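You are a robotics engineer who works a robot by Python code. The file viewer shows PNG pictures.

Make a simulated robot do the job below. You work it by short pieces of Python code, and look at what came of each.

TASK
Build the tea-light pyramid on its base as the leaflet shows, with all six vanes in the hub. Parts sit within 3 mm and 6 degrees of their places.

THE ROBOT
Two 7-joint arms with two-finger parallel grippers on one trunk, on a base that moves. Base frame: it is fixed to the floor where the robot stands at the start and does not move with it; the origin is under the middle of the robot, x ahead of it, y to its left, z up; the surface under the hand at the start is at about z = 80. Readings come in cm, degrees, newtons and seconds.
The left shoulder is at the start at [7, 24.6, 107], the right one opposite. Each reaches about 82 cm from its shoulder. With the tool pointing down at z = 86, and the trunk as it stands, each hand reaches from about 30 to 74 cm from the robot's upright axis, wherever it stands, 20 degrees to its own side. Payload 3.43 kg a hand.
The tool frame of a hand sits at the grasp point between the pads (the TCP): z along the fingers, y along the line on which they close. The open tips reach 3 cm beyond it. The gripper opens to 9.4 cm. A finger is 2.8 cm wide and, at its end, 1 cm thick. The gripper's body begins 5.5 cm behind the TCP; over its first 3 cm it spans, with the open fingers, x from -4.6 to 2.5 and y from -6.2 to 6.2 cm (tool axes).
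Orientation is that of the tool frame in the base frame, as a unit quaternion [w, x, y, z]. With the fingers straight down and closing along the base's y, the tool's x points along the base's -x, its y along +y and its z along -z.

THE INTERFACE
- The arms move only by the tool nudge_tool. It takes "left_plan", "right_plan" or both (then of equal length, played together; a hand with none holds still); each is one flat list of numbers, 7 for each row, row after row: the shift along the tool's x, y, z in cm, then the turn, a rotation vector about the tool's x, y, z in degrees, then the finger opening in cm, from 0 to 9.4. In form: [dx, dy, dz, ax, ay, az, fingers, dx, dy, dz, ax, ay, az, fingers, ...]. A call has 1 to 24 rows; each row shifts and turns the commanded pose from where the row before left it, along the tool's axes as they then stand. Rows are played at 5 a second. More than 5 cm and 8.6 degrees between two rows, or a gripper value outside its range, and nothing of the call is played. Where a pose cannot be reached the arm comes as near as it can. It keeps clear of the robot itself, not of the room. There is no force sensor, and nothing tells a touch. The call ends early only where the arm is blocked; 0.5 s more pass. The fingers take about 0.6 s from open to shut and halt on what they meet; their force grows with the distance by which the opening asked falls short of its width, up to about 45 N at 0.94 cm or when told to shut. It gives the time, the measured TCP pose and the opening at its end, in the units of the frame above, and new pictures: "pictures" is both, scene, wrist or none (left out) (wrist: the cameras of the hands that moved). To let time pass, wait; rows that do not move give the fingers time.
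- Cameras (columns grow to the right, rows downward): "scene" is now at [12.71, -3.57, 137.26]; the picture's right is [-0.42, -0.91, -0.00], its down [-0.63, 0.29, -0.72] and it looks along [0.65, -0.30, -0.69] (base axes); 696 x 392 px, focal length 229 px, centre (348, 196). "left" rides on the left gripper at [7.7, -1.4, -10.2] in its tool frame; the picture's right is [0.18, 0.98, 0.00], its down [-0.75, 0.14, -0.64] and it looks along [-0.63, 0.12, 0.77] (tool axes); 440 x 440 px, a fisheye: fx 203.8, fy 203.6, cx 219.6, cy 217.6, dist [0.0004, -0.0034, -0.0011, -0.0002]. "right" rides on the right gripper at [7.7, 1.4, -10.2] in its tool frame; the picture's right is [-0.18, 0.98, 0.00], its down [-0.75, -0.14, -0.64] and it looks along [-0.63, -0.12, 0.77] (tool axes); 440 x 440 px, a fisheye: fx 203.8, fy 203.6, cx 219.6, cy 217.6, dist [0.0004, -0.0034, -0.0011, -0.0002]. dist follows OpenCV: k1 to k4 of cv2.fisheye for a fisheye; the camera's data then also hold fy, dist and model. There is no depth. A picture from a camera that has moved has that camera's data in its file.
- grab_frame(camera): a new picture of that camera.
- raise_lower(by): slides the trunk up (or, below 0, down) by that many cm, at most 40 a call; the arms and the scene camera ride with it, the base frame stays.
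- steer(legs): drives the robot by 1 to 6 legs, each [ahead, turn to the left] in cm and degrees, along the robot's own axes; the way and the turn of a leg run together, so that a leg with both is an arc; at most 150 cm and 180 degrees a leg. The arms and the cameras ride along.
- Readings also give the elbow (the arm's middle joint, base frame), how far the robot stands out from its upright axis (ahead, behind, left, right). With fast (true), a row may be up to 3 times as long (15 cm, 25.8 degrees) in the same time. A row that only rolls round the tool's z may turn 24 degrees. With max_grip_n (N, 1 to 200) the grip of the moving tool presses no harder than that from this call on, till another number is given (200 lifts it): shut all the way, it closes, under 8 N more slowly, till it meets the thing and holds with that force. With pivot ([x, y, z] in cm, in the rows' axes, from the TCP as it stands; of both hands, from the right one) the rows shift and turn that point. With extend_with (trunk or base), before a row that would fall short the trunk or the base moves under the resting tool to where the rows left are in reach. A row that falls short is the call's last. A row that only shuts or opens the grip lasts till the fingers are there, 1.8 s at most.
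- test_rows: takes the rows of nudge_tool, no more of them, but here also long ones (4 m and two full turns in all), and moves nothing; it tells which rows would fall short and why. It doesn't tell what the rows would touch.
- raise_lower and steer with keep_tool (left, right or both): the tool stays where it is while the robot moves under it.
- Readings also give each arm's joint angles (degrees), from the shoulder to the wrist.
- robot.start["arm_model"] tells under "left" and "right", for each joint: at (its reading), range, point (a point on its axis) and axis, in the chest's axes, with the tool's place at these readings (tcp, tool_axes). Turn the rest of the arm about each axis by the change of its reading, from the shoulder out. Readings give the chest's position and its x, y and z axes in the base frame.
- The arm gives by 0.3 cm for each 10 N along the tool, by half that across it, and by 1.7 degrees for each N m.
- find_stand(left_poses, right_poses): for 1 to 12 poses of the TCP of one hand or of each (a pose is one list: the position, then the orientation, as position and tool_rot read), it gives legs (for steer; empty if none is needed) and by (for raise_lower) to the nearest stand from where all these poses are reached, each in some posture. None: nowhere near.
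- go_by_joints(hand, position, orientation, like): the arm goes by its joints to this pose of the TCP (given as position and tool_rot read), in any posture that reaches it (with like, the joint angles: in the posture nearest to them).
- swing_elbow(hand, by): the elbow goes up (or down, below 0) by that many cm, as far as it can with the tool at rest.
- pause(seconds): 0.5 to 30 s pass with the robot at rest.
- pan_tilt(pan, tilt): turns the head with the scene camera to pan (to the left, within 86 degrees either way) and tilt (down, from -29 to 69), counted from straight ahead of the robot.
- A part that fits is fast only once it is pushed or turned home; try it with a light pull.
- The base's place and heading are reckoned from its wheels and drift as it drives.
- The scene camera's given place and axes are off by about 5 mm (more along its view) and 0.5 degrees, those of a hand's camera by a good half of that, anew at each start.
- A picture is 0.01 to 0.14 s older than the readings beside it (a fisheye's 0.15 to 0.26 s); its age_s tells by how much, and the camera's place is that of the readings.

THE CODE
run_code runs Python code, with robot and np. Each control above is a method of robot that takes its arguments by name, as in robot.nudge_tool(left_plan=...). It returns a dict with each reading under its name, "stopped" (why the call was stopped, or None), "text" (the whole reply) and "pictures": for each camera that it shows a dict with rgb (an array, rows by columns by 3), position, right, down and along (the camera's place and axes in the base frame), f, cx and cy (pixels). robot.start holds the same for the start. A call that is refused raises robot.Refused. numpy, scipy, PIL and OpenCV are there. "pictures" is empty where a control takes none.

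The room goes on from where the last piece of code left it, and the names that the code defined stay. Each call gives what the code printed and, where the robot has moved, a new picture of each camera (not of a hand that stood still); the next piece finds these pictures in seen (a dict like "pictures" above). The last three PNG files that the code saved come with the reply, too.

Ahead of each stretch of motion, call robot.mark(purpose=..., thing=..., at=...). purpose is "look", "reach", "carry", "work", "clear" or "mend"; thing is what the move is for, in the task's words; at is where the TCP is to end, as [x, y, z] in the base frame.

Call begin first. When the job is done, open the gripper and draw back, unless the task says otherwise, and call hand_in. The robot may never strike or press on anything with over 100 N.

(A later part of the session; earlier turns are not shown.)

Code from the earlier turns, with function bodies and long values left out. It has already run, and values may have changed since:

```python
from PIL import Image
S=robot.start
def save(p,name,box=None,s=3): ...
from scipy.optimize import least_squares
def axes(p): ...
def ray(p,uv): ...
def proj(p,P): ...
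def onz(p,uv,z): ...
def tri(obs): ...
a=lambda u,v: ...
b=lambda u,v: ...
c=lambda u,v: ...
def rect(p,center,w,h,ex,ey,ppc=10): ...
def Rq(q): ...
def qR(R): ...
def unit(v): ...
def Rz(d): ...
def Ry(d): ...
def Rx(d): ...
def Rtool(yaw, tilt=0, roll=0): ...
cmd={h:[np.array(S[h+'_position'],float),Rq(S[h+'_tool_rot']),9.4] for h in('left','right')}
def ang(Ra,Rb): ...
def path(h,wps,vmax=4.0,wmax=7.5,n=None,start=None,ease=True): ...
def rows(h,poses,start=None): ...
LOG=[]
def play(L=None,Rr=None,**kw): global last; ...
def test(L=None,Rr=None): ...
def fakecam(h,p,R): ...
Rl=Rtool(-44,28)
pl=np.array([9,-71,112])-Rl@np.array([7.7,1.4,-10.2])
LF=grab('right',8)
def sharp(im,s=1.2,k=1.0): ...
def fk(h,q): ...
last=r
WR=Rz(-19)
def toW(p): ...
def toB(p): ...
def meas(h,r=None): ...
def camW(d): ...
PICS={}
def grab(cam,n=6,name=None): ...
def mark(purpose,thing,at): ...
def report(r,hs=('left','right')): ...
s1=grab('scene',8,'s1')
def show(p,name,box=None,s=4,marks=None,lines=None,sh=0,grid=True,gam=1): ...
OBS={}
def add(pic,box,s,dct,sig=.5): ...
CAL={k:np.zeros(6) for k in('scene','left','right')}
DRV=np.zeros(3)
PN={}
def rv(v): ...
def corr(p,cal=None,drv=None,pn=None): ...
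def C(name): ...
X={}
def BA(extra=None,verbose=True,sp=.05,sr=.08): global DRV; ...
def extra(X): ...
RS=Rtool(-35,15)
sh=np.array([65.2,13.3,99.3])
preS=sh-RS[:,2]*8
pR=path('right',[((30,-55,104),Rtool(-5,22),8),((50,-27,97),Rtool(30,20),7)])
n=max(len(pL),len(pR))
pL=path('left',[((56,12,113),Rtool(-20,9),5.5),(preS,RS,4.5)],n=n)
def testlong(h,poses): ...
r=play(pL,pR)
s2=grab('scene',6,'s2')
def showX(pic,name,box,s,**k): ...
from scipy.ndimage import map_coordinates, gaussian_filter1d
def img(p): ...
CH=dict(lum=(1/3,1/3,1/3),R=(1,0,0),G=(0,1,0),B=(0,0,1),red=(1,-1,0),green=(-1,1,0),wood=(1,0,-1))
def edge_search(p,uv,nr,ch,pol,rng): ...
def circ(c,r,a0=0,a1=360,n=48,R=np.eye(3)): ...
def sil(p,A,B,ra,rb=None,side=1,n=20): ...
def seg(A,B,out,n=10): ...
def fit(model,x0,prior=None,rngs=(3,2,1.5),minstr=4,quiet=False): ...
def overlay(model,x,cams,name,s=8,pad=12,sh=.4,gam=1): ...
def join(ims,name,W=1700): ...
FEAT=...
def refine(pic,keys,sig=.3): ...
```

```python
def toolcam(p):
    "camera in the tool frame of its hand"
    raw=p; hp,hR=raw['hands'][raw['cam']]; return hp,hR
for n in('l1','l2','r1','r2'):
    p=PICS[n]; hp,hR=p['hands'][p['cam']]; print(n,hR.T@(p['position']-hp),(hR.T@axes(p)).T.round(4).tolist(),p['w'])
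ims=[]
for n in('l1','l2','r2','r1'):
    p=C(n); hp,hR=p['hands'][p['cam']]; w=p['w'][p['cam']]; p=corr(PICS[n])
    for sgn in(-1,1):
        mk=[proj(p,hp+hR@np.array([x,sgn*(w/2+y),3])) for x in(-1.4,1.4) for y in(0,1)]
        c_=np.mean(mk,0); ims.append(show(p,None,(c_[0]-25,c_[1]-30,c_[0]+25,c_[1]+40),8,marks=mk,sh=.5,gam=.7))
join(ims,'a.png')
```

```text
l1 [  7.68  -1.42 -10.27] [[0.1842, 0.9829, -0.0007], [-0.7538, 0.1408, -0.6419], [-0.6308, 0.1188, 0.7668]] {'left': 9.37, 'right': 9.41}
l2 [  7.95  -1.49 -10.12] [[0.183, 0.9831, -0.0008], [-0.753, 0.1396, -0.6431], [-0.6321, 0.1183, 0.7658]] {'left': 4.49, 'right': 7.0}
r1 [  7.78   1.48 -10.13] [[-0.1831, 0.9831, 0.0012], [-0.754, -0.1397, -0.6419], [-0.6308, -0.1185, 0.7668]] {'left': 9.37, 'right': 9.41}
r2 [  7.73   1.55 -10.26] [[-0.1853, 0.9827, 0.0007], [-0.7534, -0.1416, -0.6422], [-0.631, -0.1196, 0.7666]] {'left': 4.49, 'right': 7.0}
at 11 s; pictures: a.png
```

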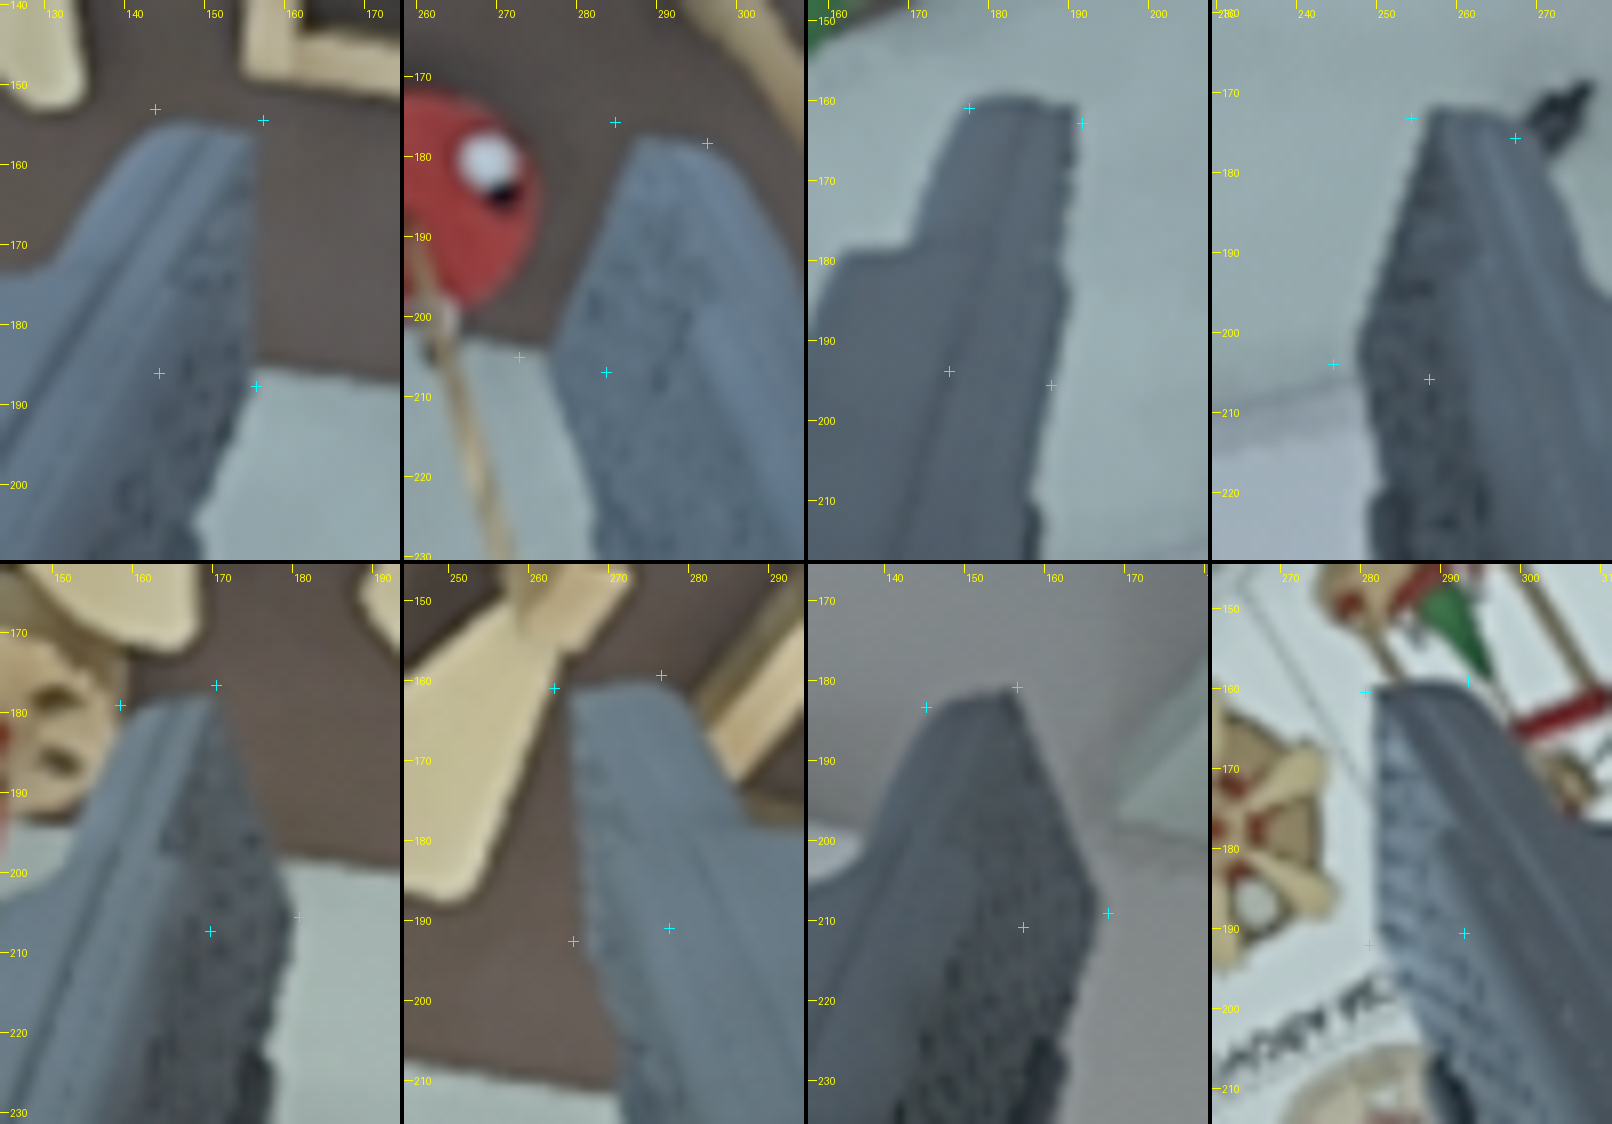

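```python
def fkW(h,r):
    p,R,_=fk(h,r[h+'_joint angles']); A=np.array(r['chest axes']).T
    return toW(A@p+np.array(r['chest position'])),WR.T@A@R
def rel(p,pose): 
    hp,hR=pose; return hR.T@(p['position']-hp)
for n,h,r in(('l0','left',S),('r0','right',S)):
    print(n,rel(PICS[n],meas(h,r)),rel(PICS[n],fkW(h,r)))
print('LF',rel(camW(LF),meas('right',LOG[0])),rel(camW(LF),fkW('right',LOG[0])),rel(camW(LF),(toW(pl),WR.T@Rl)))
for n,h in(('l2','left'),('r2','right')):
    print(n,rel(PICS[n],meas(h,last)),rel(PICS[n],fkW(h,last)),rel(PICS[n],cmd[h][:2]))
for c_ in('left','right','scene'):
    print(c_,seen[c_]['position'],[robot.grab_frame(camera=c_)['pictures'][c_]['position'] for _ in range(2)],toB(PICS[c_[0]+'2']['position']))
print(s1['position'],s2['position'],axes(s1).round(4).tolist(),axes(s2).round(4).tolist())
print(robot.grab_frame(camera='left')['text'])
```

```text
l0 [  7.84  -1.47 -10.04] [  7.85  -1.48 -10.06]
r0 [  7.85   1.24 -10.26] [  7.81   1.41 -10.18]
LF [  7.55   1.59 -10.2 ] [  7.7    1.6  -10.28] [  7.6    1.49 -10.26]
l2 [  7.95  -1.49 -10.12] [  7.83  -1.43 -10.23] [  7.82  -1.32 -10.23]
r2 [  7.73   1.55 -10.26] [  7.79   1.56 -10.34] [  7.61   1.52 -10.32]
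left [ 67.6   -1.15 114.89] [array([ 67.6 ,  -1.15, 114.89]), array([ 67.6 ,  -1.15, 114.89])] [67.60000000000001, -1.1499999999999995, 114.89]
right [ 37.61 -44.   104.1 ] [array([ 37.61, -44.  , 104.1 ]), array([ 37.61, -44.  , 104.1 ])] [37.61000000000001, -44.00000000000001, 104.1]
scene [ 22.28  -5.67 136.06] [array([ 22.28,  -5.67, 136.06]), array([ 22.28,  -5.67, 136.06])] [22.28, -5.67, 136.06]
[ 13.03   0.21 136.09] [ 13.01   0.23 136.06] [[0.0123, -0.7885, 0.615], [-0.9999, -0.0095, 0.0078], [-0.0003, -0.615, -0.7885]] [[0.0125, -0.7885, 0.615], [-0.9999, -0.0097, 0.0078], [-0.0002, -0.615, -0.7885]]
taken
at 11 s; pictures: none, as the robot has not moved
```

```python
def orth(M): u,_,vt=np.linalg.svd(M); return u@vt
MOUNT={'left':(np.array([7.72,-1.44,-10.22]),orth(np.array([[0.1839,0.983,0],[-0.7531,0.1409,-0.6425],[-0.6316,0.1182,0.7662]]).T)),
       'right':(np.array([7.72,1.44,-10.22]),orth(np.array([[-0.1839,0.983,0],[-0.7531,-0.1409,-0.6425],[-0.6316,-0.1182,0.7662]]).T))}
def toolcam(h,cal=None):
    o,A=MOUNT[h]; d={k:PICS[h[0]+'1'][k] for k in('f','fy','cx','cy','dist','model','cam')}; d.update(position=o,right=A[:,0],down=A[:,1],along=A[:,2]); return corr(d,cal)
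def tool(name):
    p=PICS[name]; o=np.array(p['position']); A=axes(p); pn=PN.get(name)
    if pn is not None: o=o+pn[:3]; A=rv(pn[3:])@A
    m,M=MOUNT[p['cam']]; R=A@M.T; return o-R@m,R
FING=[('left',-9.38,0,(156.4,156.1)),('left',-9.38,1,(156.0,186.4)),('left',9.38,0,(287.4,177.6)),('left',9.38,1,(276.5,205.3)),('left',-4.49,0,(191.1,160.5)),('left',4.49,0,(256.6,172.0)),('left',4.49,1,(247.5,201.6)),
('right',-7,0,(169.9,177.6)),('right',-7,1,(180.3,205.4)),('right',7,0,(265.3,161.0)),('right',-9.4,0,(156.1,181.0)),('right',-9.4,1,(166.9,207.5)),('right',9.4,0,(282.0,159.8))]
FP=np.array([1.35,0,3.0])
def BA(extra=None,verbose=True,sp=.06,sr=.08,showp=None):
    global DRV,FP
    keys=[k for k in OBS if len(OBS[k])>=2]; pn=sorted({p for k in keys for p in OBS[k]})
    for k in keys:
        if k not in X: X[k]=tri([(C(p),uv) for p,(uv,s) in OBS[k].items()])[0]
    cams=('scene','left','right'); n0=24+6*len(pn)
    x0=np.r_[np.concatenate([CAL[c] for c in cams]),DRV,FP,np.concatenate([PN.get(p,np.zeros(6)) for p in pn]),np.concatenate([X[k] for k in keys])]
    per={p:([i for i,k in enumerate(keys) if p in OBS[k]],np.array([OBS[k][p][0] for k in keys if p in OBS[k]]),np.array([OBS[k][p][1] for k in keys if p in OBS[k]])) for p in pn}
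    cache={}
    def f(x,det=False):
        XX=x[n0:].reshape(-1,3); res=[x[:6]/np.array([.5,.5,.8,.5,.5,.5]),x[6:12]/.3,x[12:18]/.3,x[18:21]/np.array([.5,.5,.7]),(x[21:24]-[1.35,0,3])/[.1,.1,.1],(x[24:n0].reshape(-1,6)/np.array([sp]*3+[sr]*3)).ravel()]; D={}
        for j,p in enumerate(pn):
            ci=cams.index(PICS[p]['cam']); ii,uv,sg=per[p]; key=(p,x[6*ci:6*ci+6].tobytes(),x[18:21].tobytes(),x[24+6*j:30+6*j].tobytes(),XX[ii].tobytes())
            if key not in cache: cache[key]=proj(corr(PICS[p],x[6*ci:6*ci+6],x[18:21],x[24+6*j:30+6*j]),XX[ii])-uv
            e=cache[key]; D[p]=(ii,e); res.append((e/sg[:,None]).ravel())
        key=x[6:24].tobytes()
        if key not in cache:
            tc={'left':toolcam('left',x[6:12]),'right':toolcam('right',x[12:18])}
            cache[key]=np.concatenate([proj(tc[h],[x[21]*(1-2*far),np.sign(w)*(abs(w)/2+x[22]),x[23]])-uv for h,w,far,uv in FING])
        res.append(cache[key]/.7)
        if det: print('finger res',cache[key].round(1))
        if extra: res.append(np.array(extra(dict(zip(keys,XX)))))
        return D if det else np.concatenate(res)
    s=least_squares(f,x0,loss='soft_l1',f_scale=1.5,max_nfev=25); x=s.x
    for i,c in enumerate(cams): CAL[c]=x[6*i:6*i+6]
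    DRV=x[18:21]; FP=x[21:24]
    for j,p in enumerate(pn): PN[p]=x[24+6*j:30+6*j]
    sd=np.sqrt(np.diag(np.linalg.inv(s.jac.T@s.jac)))
    for i,k in enumerate(keys):
        X[k]=x[n0+3*i:n0+3*i+3]
        if verbose is True or (verbose and k in verbose): print(f'{k:10s}',X[k],'sd',sd[n0+3*i:n0+3*i+3],len(OBS[k]))
    for i,c in enumerate(cams): print(c,CAL[c],sd[6*i:6*i+6])
    print('drv',DRV,'FP',FP)
    for p,(ii,e) in f(x,True).items():
        if showp is None or p in showp: print(p,'rms %.2f'%np.sqrt((e**2).mean()),PN[p],[(keys[i],ee.round(1)) for i,ee in zip(ii,e) if np.abs(ee).max()>1.3])
BA(extra)
cs=[C(n) for n in('l2','l1','s1','r2')]
def mshaft(x,cs=cs):
    c=np.array(x[:3]); top=np.array([x[4],x[5],101.3]); ax=unit(top-c); out=[]
    for p in cs:
        a0,a1=(-90,130) if p['cam']!='scene' else (-130,130)
        out.append((p,circ(c,x[3]),'red',-1))
        for sd in(1,-1): out.append((p,sil(p,c+ax*(6 if p is not cs[-1] else 5),c+ax*(16 if p is not cs[-1] else 9),x[6],side=sd),'wood',-1))
    return out
xs=fit(mshaft,[65.4,13.5,84,4,65.6,13.5,.25]); overlay(mshaft,xs,cs,'a.png')
print(tool('l2')[0],cmd['left'][0],tool('r2')[0],cmd['right'][0])
```

```text
matBL      [71.44 32.23 81.07] sd [0.19 0.17 0.17] 5
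matFL      [37.77 32.25 81.07] sd [0.16 0.18 0.17] 5
shafttop   [ 65.67  13.41 101.3 ] sd [0.12 0.08 0.15] 5
shaftpl    [65.41 13.43 84.14] sd [0.16 0.1  0.24] 5
post1top   [56.62 28.32 97.16] sd [0.17 0.15 0.17] 5
post2top   [56.61 21.39 97.17] sd [0.11 0.08 0.16] 6
beamL      [45.35 28.85 83.69] sd [0.15 0.15 0.17] 4
beamC      [45.3  22.27 83.69] sd [0.13 0.12 0.17] 6
beamR      [45.27 15.7  83.69] sd [0.13 0.1  0.17] 5
sockL      [50.6   4.04 84.72] sd [0.1  0.07 0.13] 7
cup        [50.58 -2.55 84.92] sd [0.1  0.06 0.13] 6
candF      [44.67 -2.52 84.58] sd [0.1  0.07 0.13] 6
candB      [56.47 -2.56 84.58] sd [0.1  0.07 0.13] 6
treetop    [67.64 -1.05 89.02] sd [0.15 0.11 0.19] 4
frBL       [60.48  7.46 82.36] sd [0.12 0.09 0.14] 5
frFL       [40.65  7.47 82.37] sd [0.12 0.1  0.13] 6
sockR      [50.55 -9.14 84.73] sd [0.1  0.07 0.13] 6
frBR       [ 60.47 -12.53  82.37] sd [0.12 0.1  0.14] 6
frFR       [ 40.61 -12.47  82.37] sd [0.11 0.08 0.13] 6
matFR      [ 37.72 -37.27  81.07] sd [0.15 0.15 0.17] 4
hubtop     [ 65.81 -33.51  85.7 ] sd [0.17 0.11 0.17] 7
matBR      [ 71.29 -37.46  81.07] sd [0.19 0.15 0.17] 5
scene [ 0.45 -0.06  0.42 -0.14  0.56 -0.17] [0.24 0.25 0.2  0.22 0.21 0.14]
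left [-0.13  0.07  0.53 -0.31  0.07  0.19] [0.04 0.07 0.14 0.15 0.13 0.12]
right [-0.14  0.04 -0.14 -0.09  0.37  0.1 ] [0.05 0.08 0.14 0.18 0.16 0.11]
drv [0.04 0.07 0.26] FP [1.32 0.09 2.99]
finger res [ 0.2 -0.   0.   1.2  0.1  0.3 -0.5  0.2 -0.  -0.1  0.1 -0.6 -0.2 -0.8  0.3  0.1 -0.2 -0.3  0.6  0.7 -0.2 -0.2 -0.2 -0.1 -0.2 -0. ]
l0 rms 0.39 [ 0.01  0.01  0.    0.02 -0.    0.  ] []
l1 rms 0.20 [-0.01  0.02 -0.01  0.03  0.02 -0.  ] []
l2 rms 0.13 [-0.01 -0.02  0.01 -0.03 -0.01 -0.02] []
r0 rms 0.43 [-0.   -0.    0.03  0.03 -0.01  0.02] []
r2 rms 0.12 [ 0.01 -0.   -0.03 -0.02  0.01 -0.01] []
s0 rms 0.27 [-0.01 -0.01 -0.   -0.01  0.02 -0.02] []
s1 rms 0.17 [ 0.01  0.   -0.    0.   -0.02  0.02] []
fit [65.605, 13.377, 83.647, 4.262, 65.558, 13.411, 0.326] sd [0.018, 0.013, 0.029, 0.01, 0.028, 0.015, 0.008] med res [0.19, 0.63, 0.23, 0.17, 0.09, 0.12, 0.21, 0.07, 0.15, 0.46, 0.21, 0.16]
[ 63.46  14.63 106.99] [ 63.5   14.49 107.03] [ 50.02 -26.9   97.1 ] [ 50. -27.  97.]
at 11 s; pictures: a.png
```

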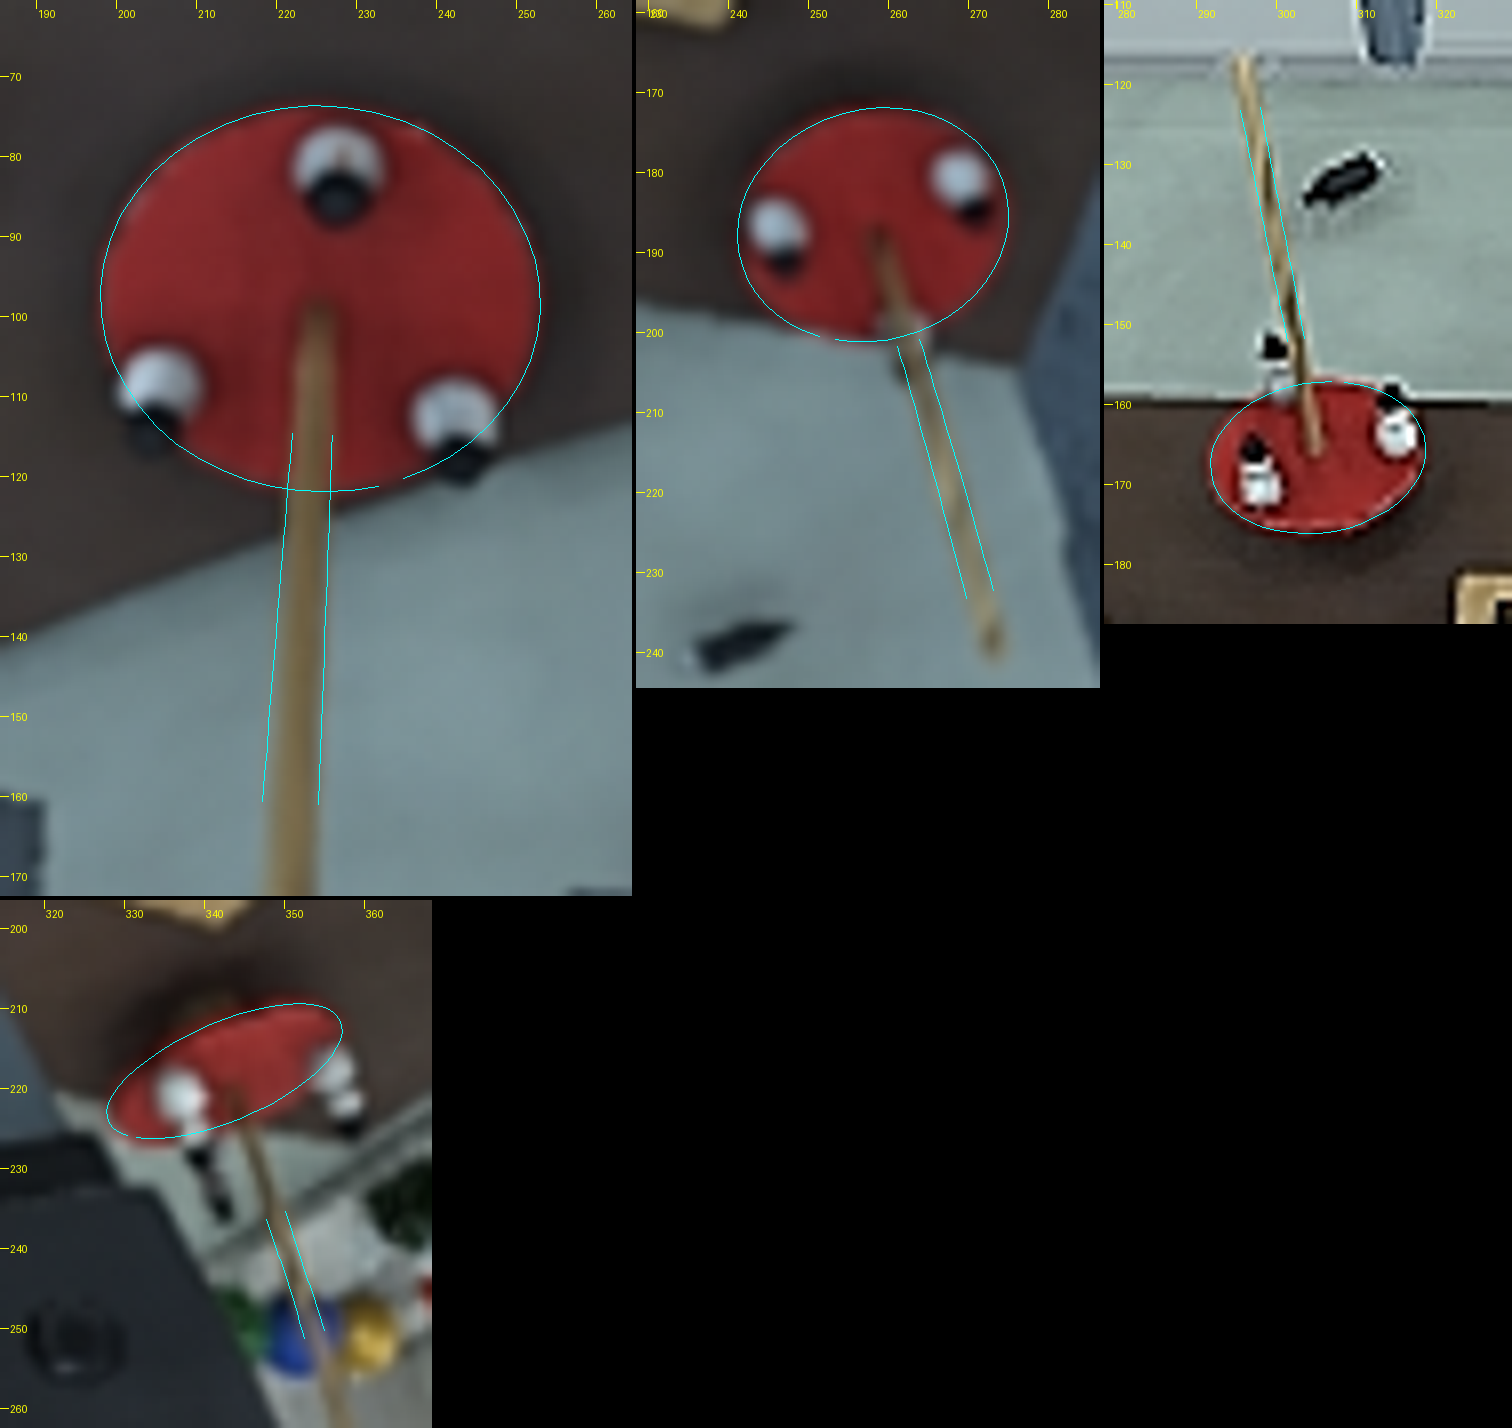

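```python
OFF={'left':np.array([-.03,.12,-.03]),'right':np.array([.02,.1,.08])}
gs=np.array([65.58,13.4,99.8])-OFF['left']
def hold(h,w,n=1,last_=None):
    p,R,_=last_ or cmd[h]; return [[p,R,w]]*n
pL=path('left',[(gs,RS,2.4)],vmax=3)
pL+=hold('left',0,1,pL[-1])
mark('reach','shaft with plate',gs)
r=play(pL,max_grip_n=30)
l3=grab('left',8,'l3'); s3=grab('scene',6,'s3')
print(tool('l3')[0])
cs=[C('l3'),C('s3')]
overlay(lambda x:mshaft(x,cs+[None]) if False else mshaft(x,cs),xs,cs,'a.png',pad=25)
```

```text
left pos [65.65 13.31 99.94] err [0.04 0.03 0.11] rot err [ 0.17  0.12 -0.1 ] w 0.48 q [130.6, 8.3, 31.3, 62.7, -5.7, -72.6, 6.9] elb [ 30.33  27.81 123.84]
t 13.5 stopped None chest [  0.36   0.13 106.86]
[65.54 13.43 99.82]
at 14 s; pictures: scene, left, a.png
```

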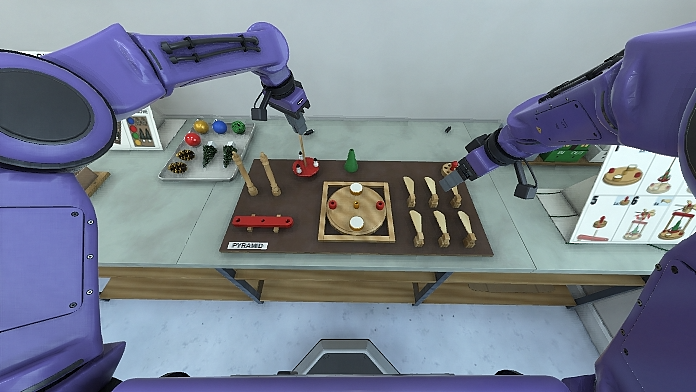

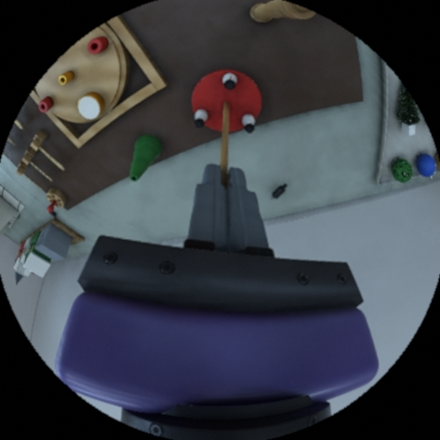

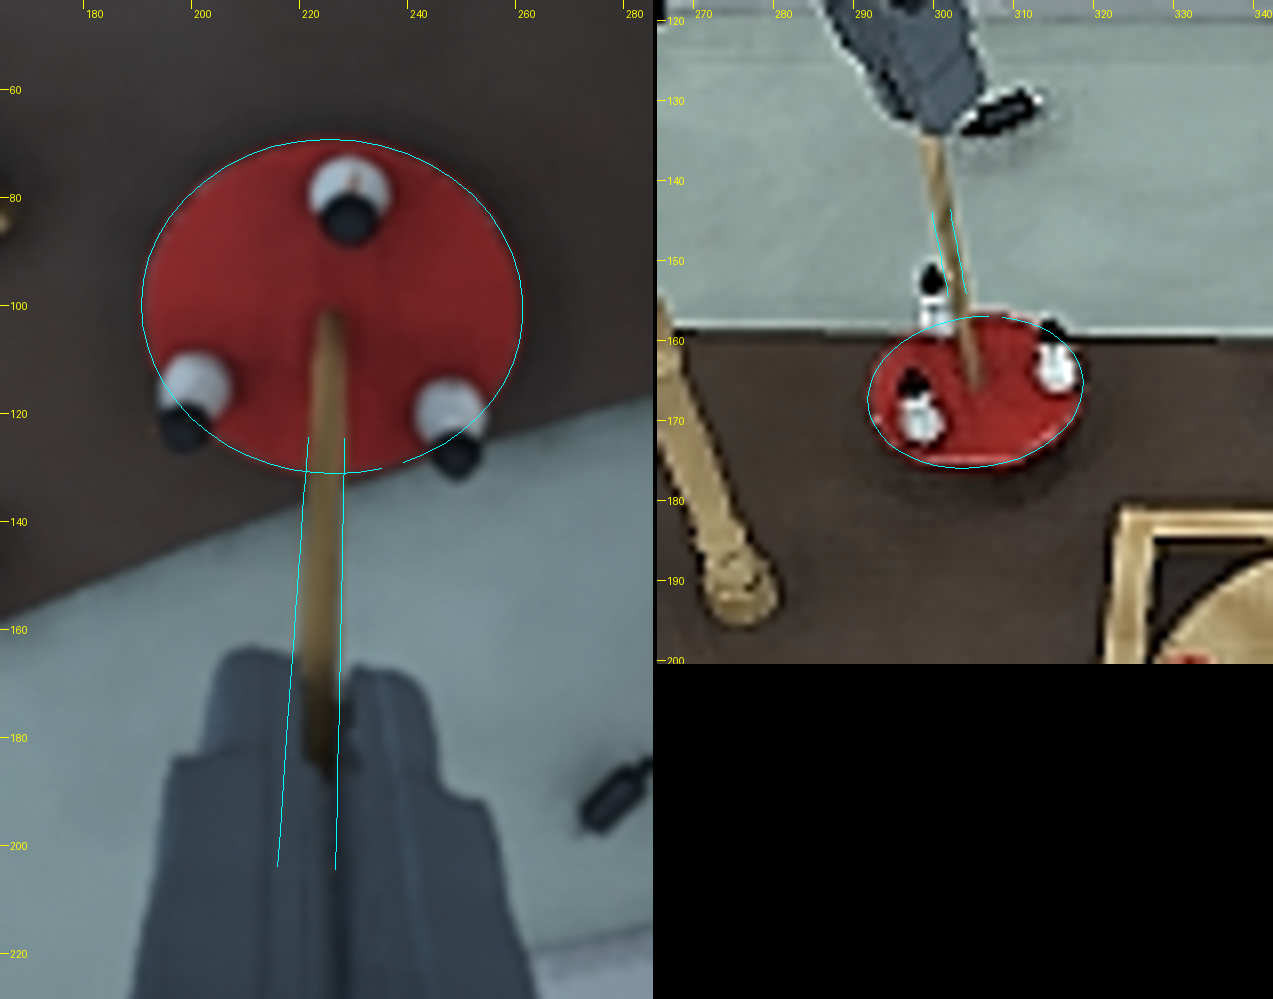

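```python
RT=Rtool(75,48); hT=np.array([np.cos(np.radians(75)),np.sin(np.radians(75)),0])
gT=np.array([67.64,-1.05,87.7])-.3*hT
preT=gT-8*RT[:,2]
over=np.array([50.58,-2.55,105.2])-OFF['left']
wl=[(gs+[0,0,3.5],RS,0),(gs+[-2,-2,7],RS,0),(over+[2.5,2.5,1.8],RS,0),(over,RS,0)]
pR=path('right',[((59,-17,96),Rtool(55,36),6),(preT,RT,5.5)],vmax=3.5,wmax=6)
pL=path('left',wl,vmax=2.8); n=max(len(pL),len(pR)); print(len(pL),len(pR))
pL=path('left',wl,n=n); pR=path('right',[((59,-17,96),Rtool(55,36),6),(preT,RT,5.5)],n=n)
test(pL,pR)
mark('carry','shaft with plate',over)
r=play(pL,pR)
l4=grab('left',8,'l4'); s4=grab('scene',6,'s4'); r4=grab('right',8,'r4')
print(tool('l4')[0],tool('r4')[0])
showX('l4','a.png',(110,0,350,200),6,sh=.5); showX('r4','b.png',(180,90,440,290),6,sh=.5)
```

```text
11 10
every row is in reach
left pos [ 50.43  -2.53 105.33] err [-0.18  0.14  0.1 ] rot err [ 0.17  0.12 -0.1 ] w 0.48 q [153.2, -2.3, 40.9, 87.2, -0.8, -66.5, 27.3] elb [ 22.24  21.8  131.95]
right pos [66.28 -7.11 93.08] err [ 0.25 -0.03  0.03] rot err [ 0.    0.27 -0.17] w 5.5 q [124.9, 2.1, 8.2, 67.6, 66.1, -61.6, -85.1] elb [ 33.   -24.8  120.96]
t 16.3 stopped None chest [  0.4    0.04 106.96]
[ 50.39  -2.38 105.2 ] [66.27 -7.14 93.02]
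at 17 s; pictures: scene, right, left, a.png, b.png
```

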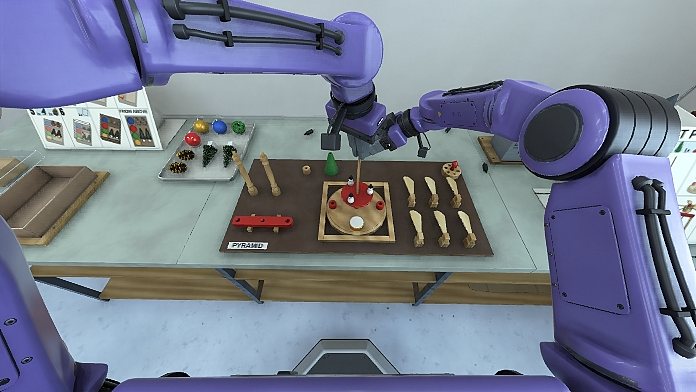

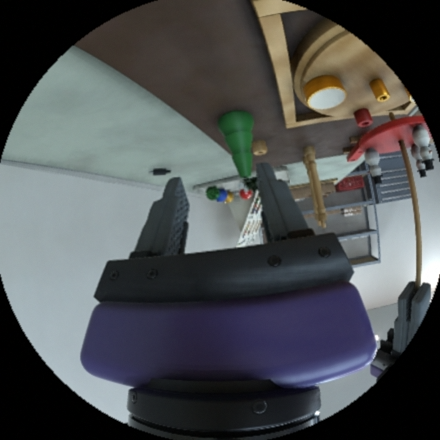

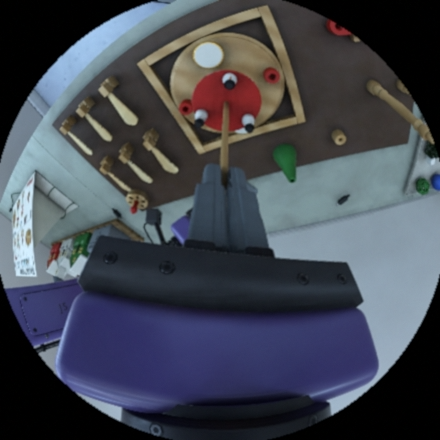

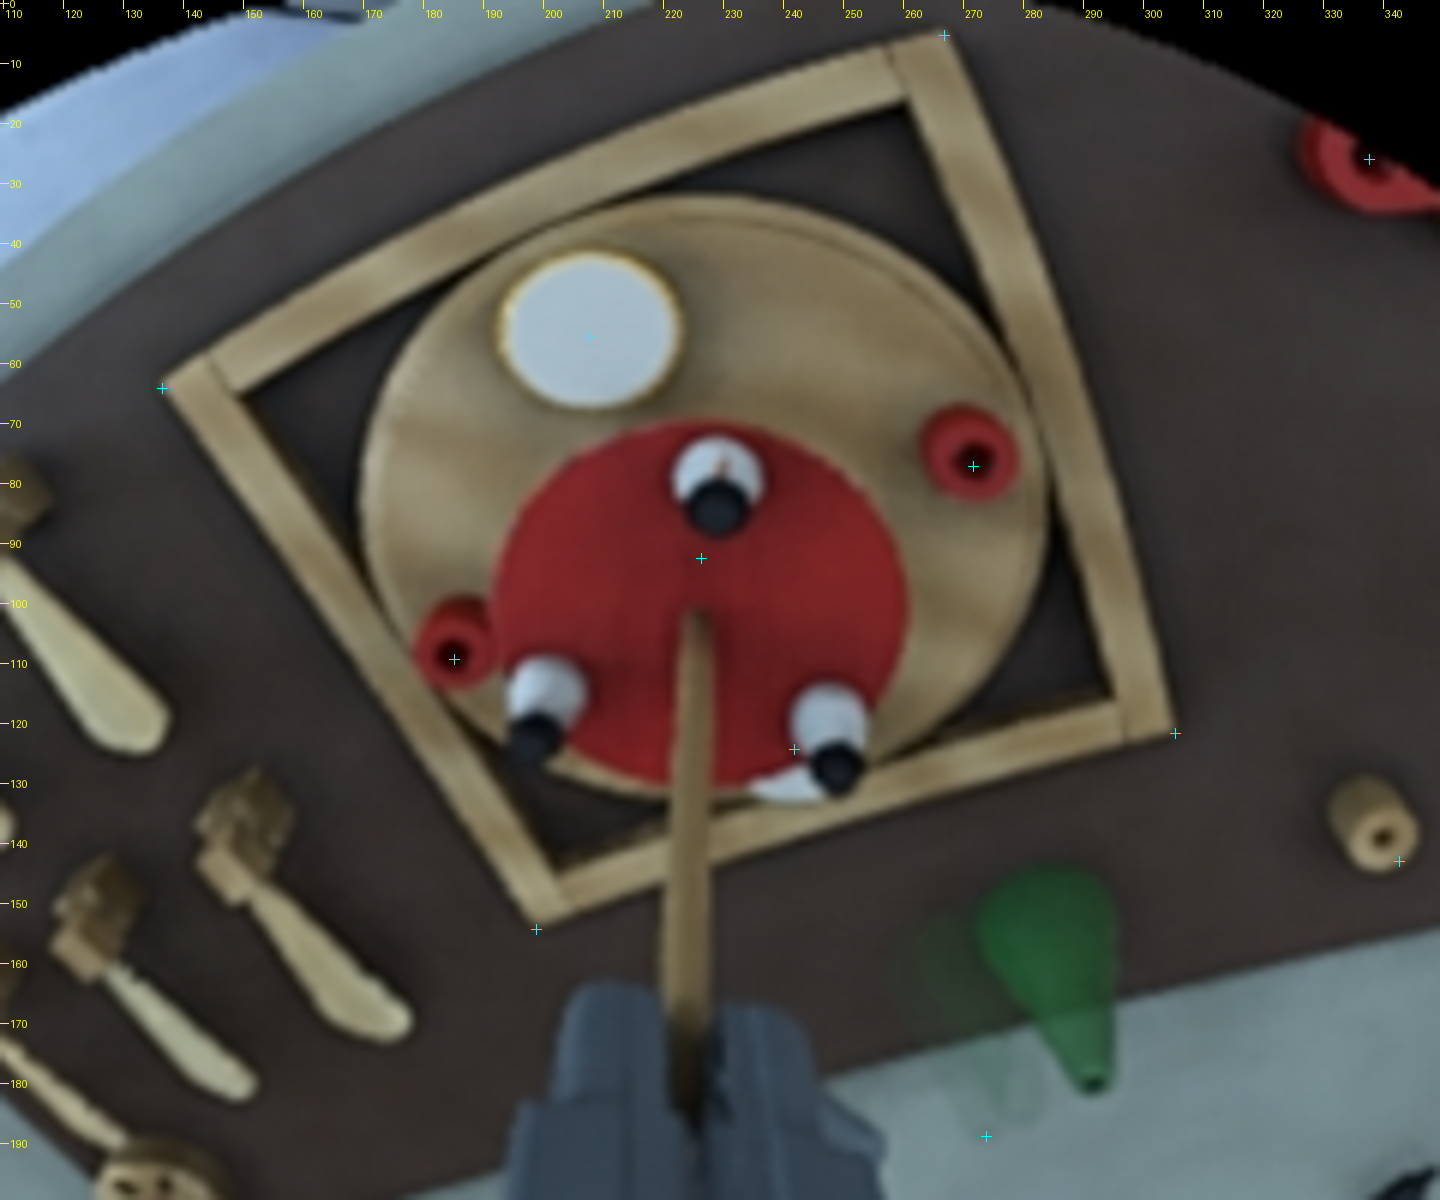

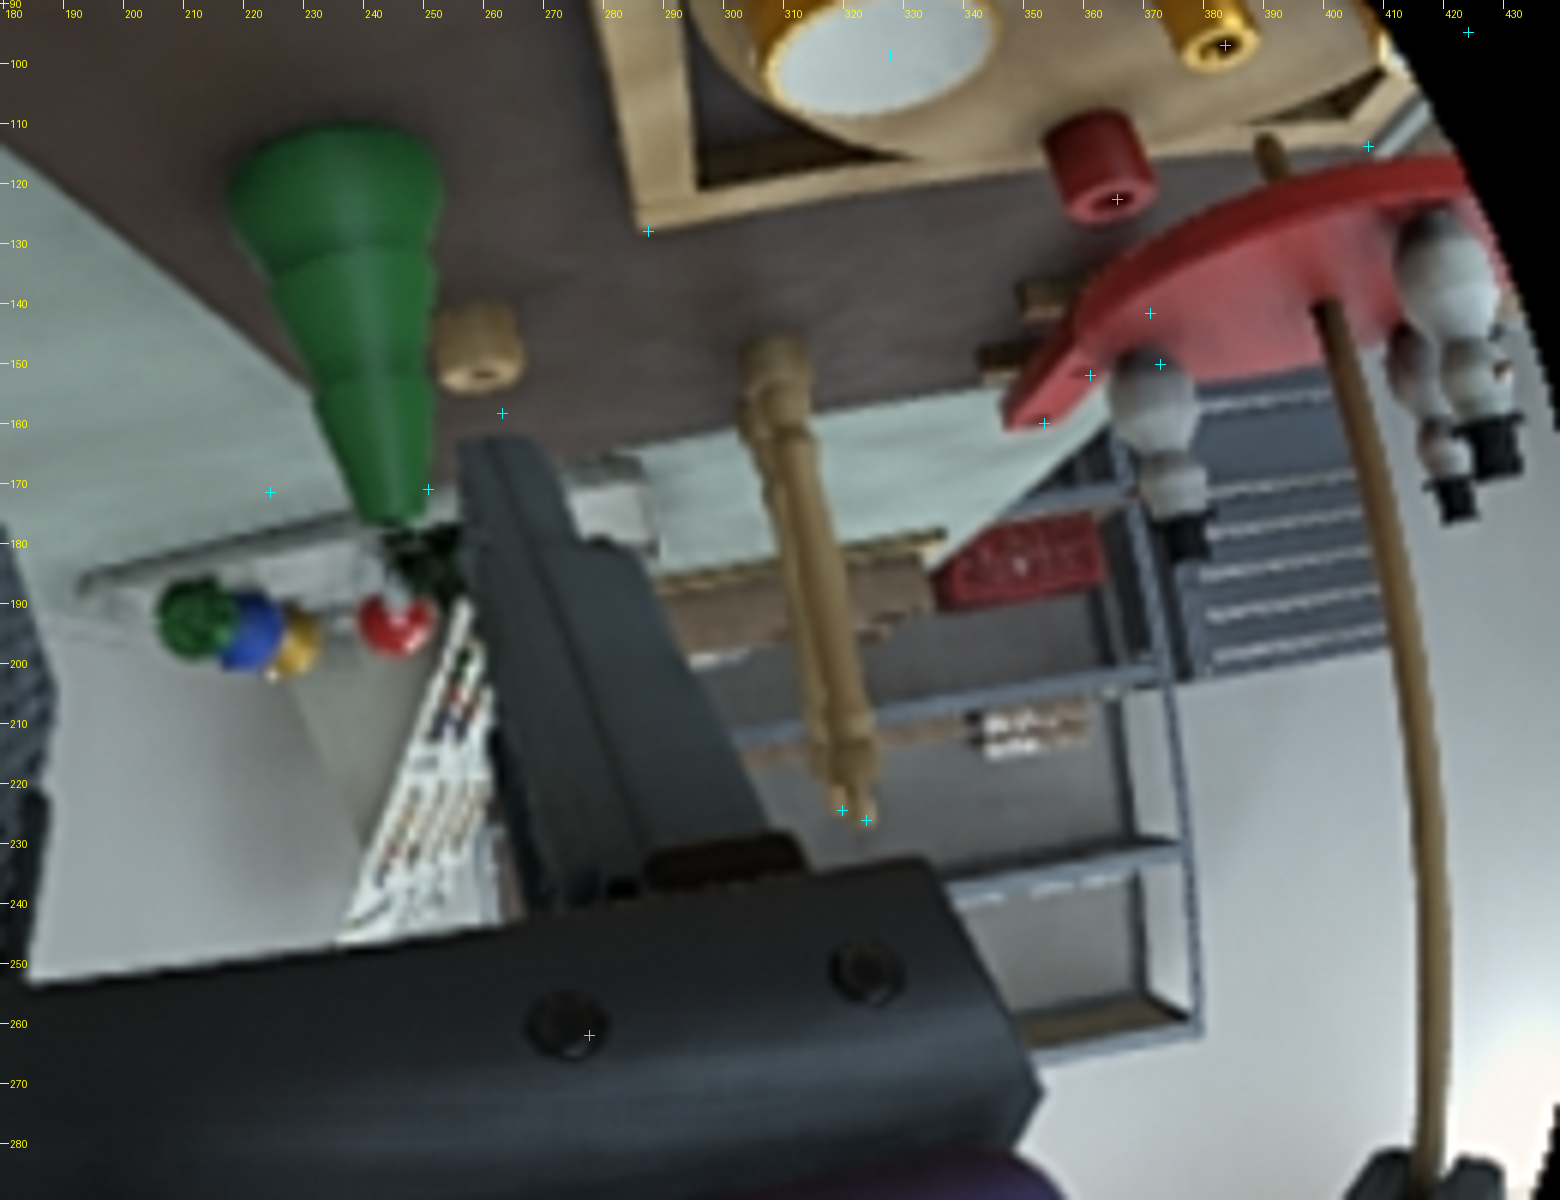

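```python
l4=grab('left',8,'l4'); s4=grab('scene',6,'s4'); r4=grab('right',8,'r4')
d=np.abs(img(s4)-img(s1)).mean(2)
join([show(s1,None,(215,120,495,260),6),show(s4,None,(215,120,495,260),6)],'a.png')
join([show(r4,None,(290,60,440,200),7,sh=.5),show(l4,None,(250,120,360,200),6,sh=.5)],'b.png',W=1800)
print(LOG[-1]['text'])
```

```text
clock: 16.3
left_position: [56.76, -20.46, 105.33]
left_tool_rot: [0.115, 0.451, 0.883, -0.058]
left_width: 0.48
left_joint angles: [153.2, -2.3, 40.9, 87.2, -0.8, -66.5, 27.3]
left_elbow: [38.03, 11.72, 131.95]
right_position: [70.25, -29.95, 93.08]
right_tool_rot: [0.358, -0.427, 0.808, 0.192]
right_width: 5.5
right_joint angles: [124.9, 2.1, 8.2, 67.6, 66.1, -61.6, -85.1]
right_elbow: [33.03, -35.84, 120.96]
left joints allow a turn about the tool's z of: [270.0, -100.0]
right joints allow a turn about the tool's z of: [260.0, -90.0]
trunk travel left (down, up): [-65.0, 19.0]
robot x, y, heading: [9.9, -1.65, -18.4]
stands out: [70.4, 27.2, 31.1, 30.9]
chest position: [10.29, -1.74, 106.96]
chest axes: [[0.9492, -0.3148, -0.0001], [0.3148, 0.9492, 0.0], [0.0001, -0.0001, 1.0]]
head pan, tilt: [0.1, 52.0]
at 17 s; pictures: a.png, b.png
```

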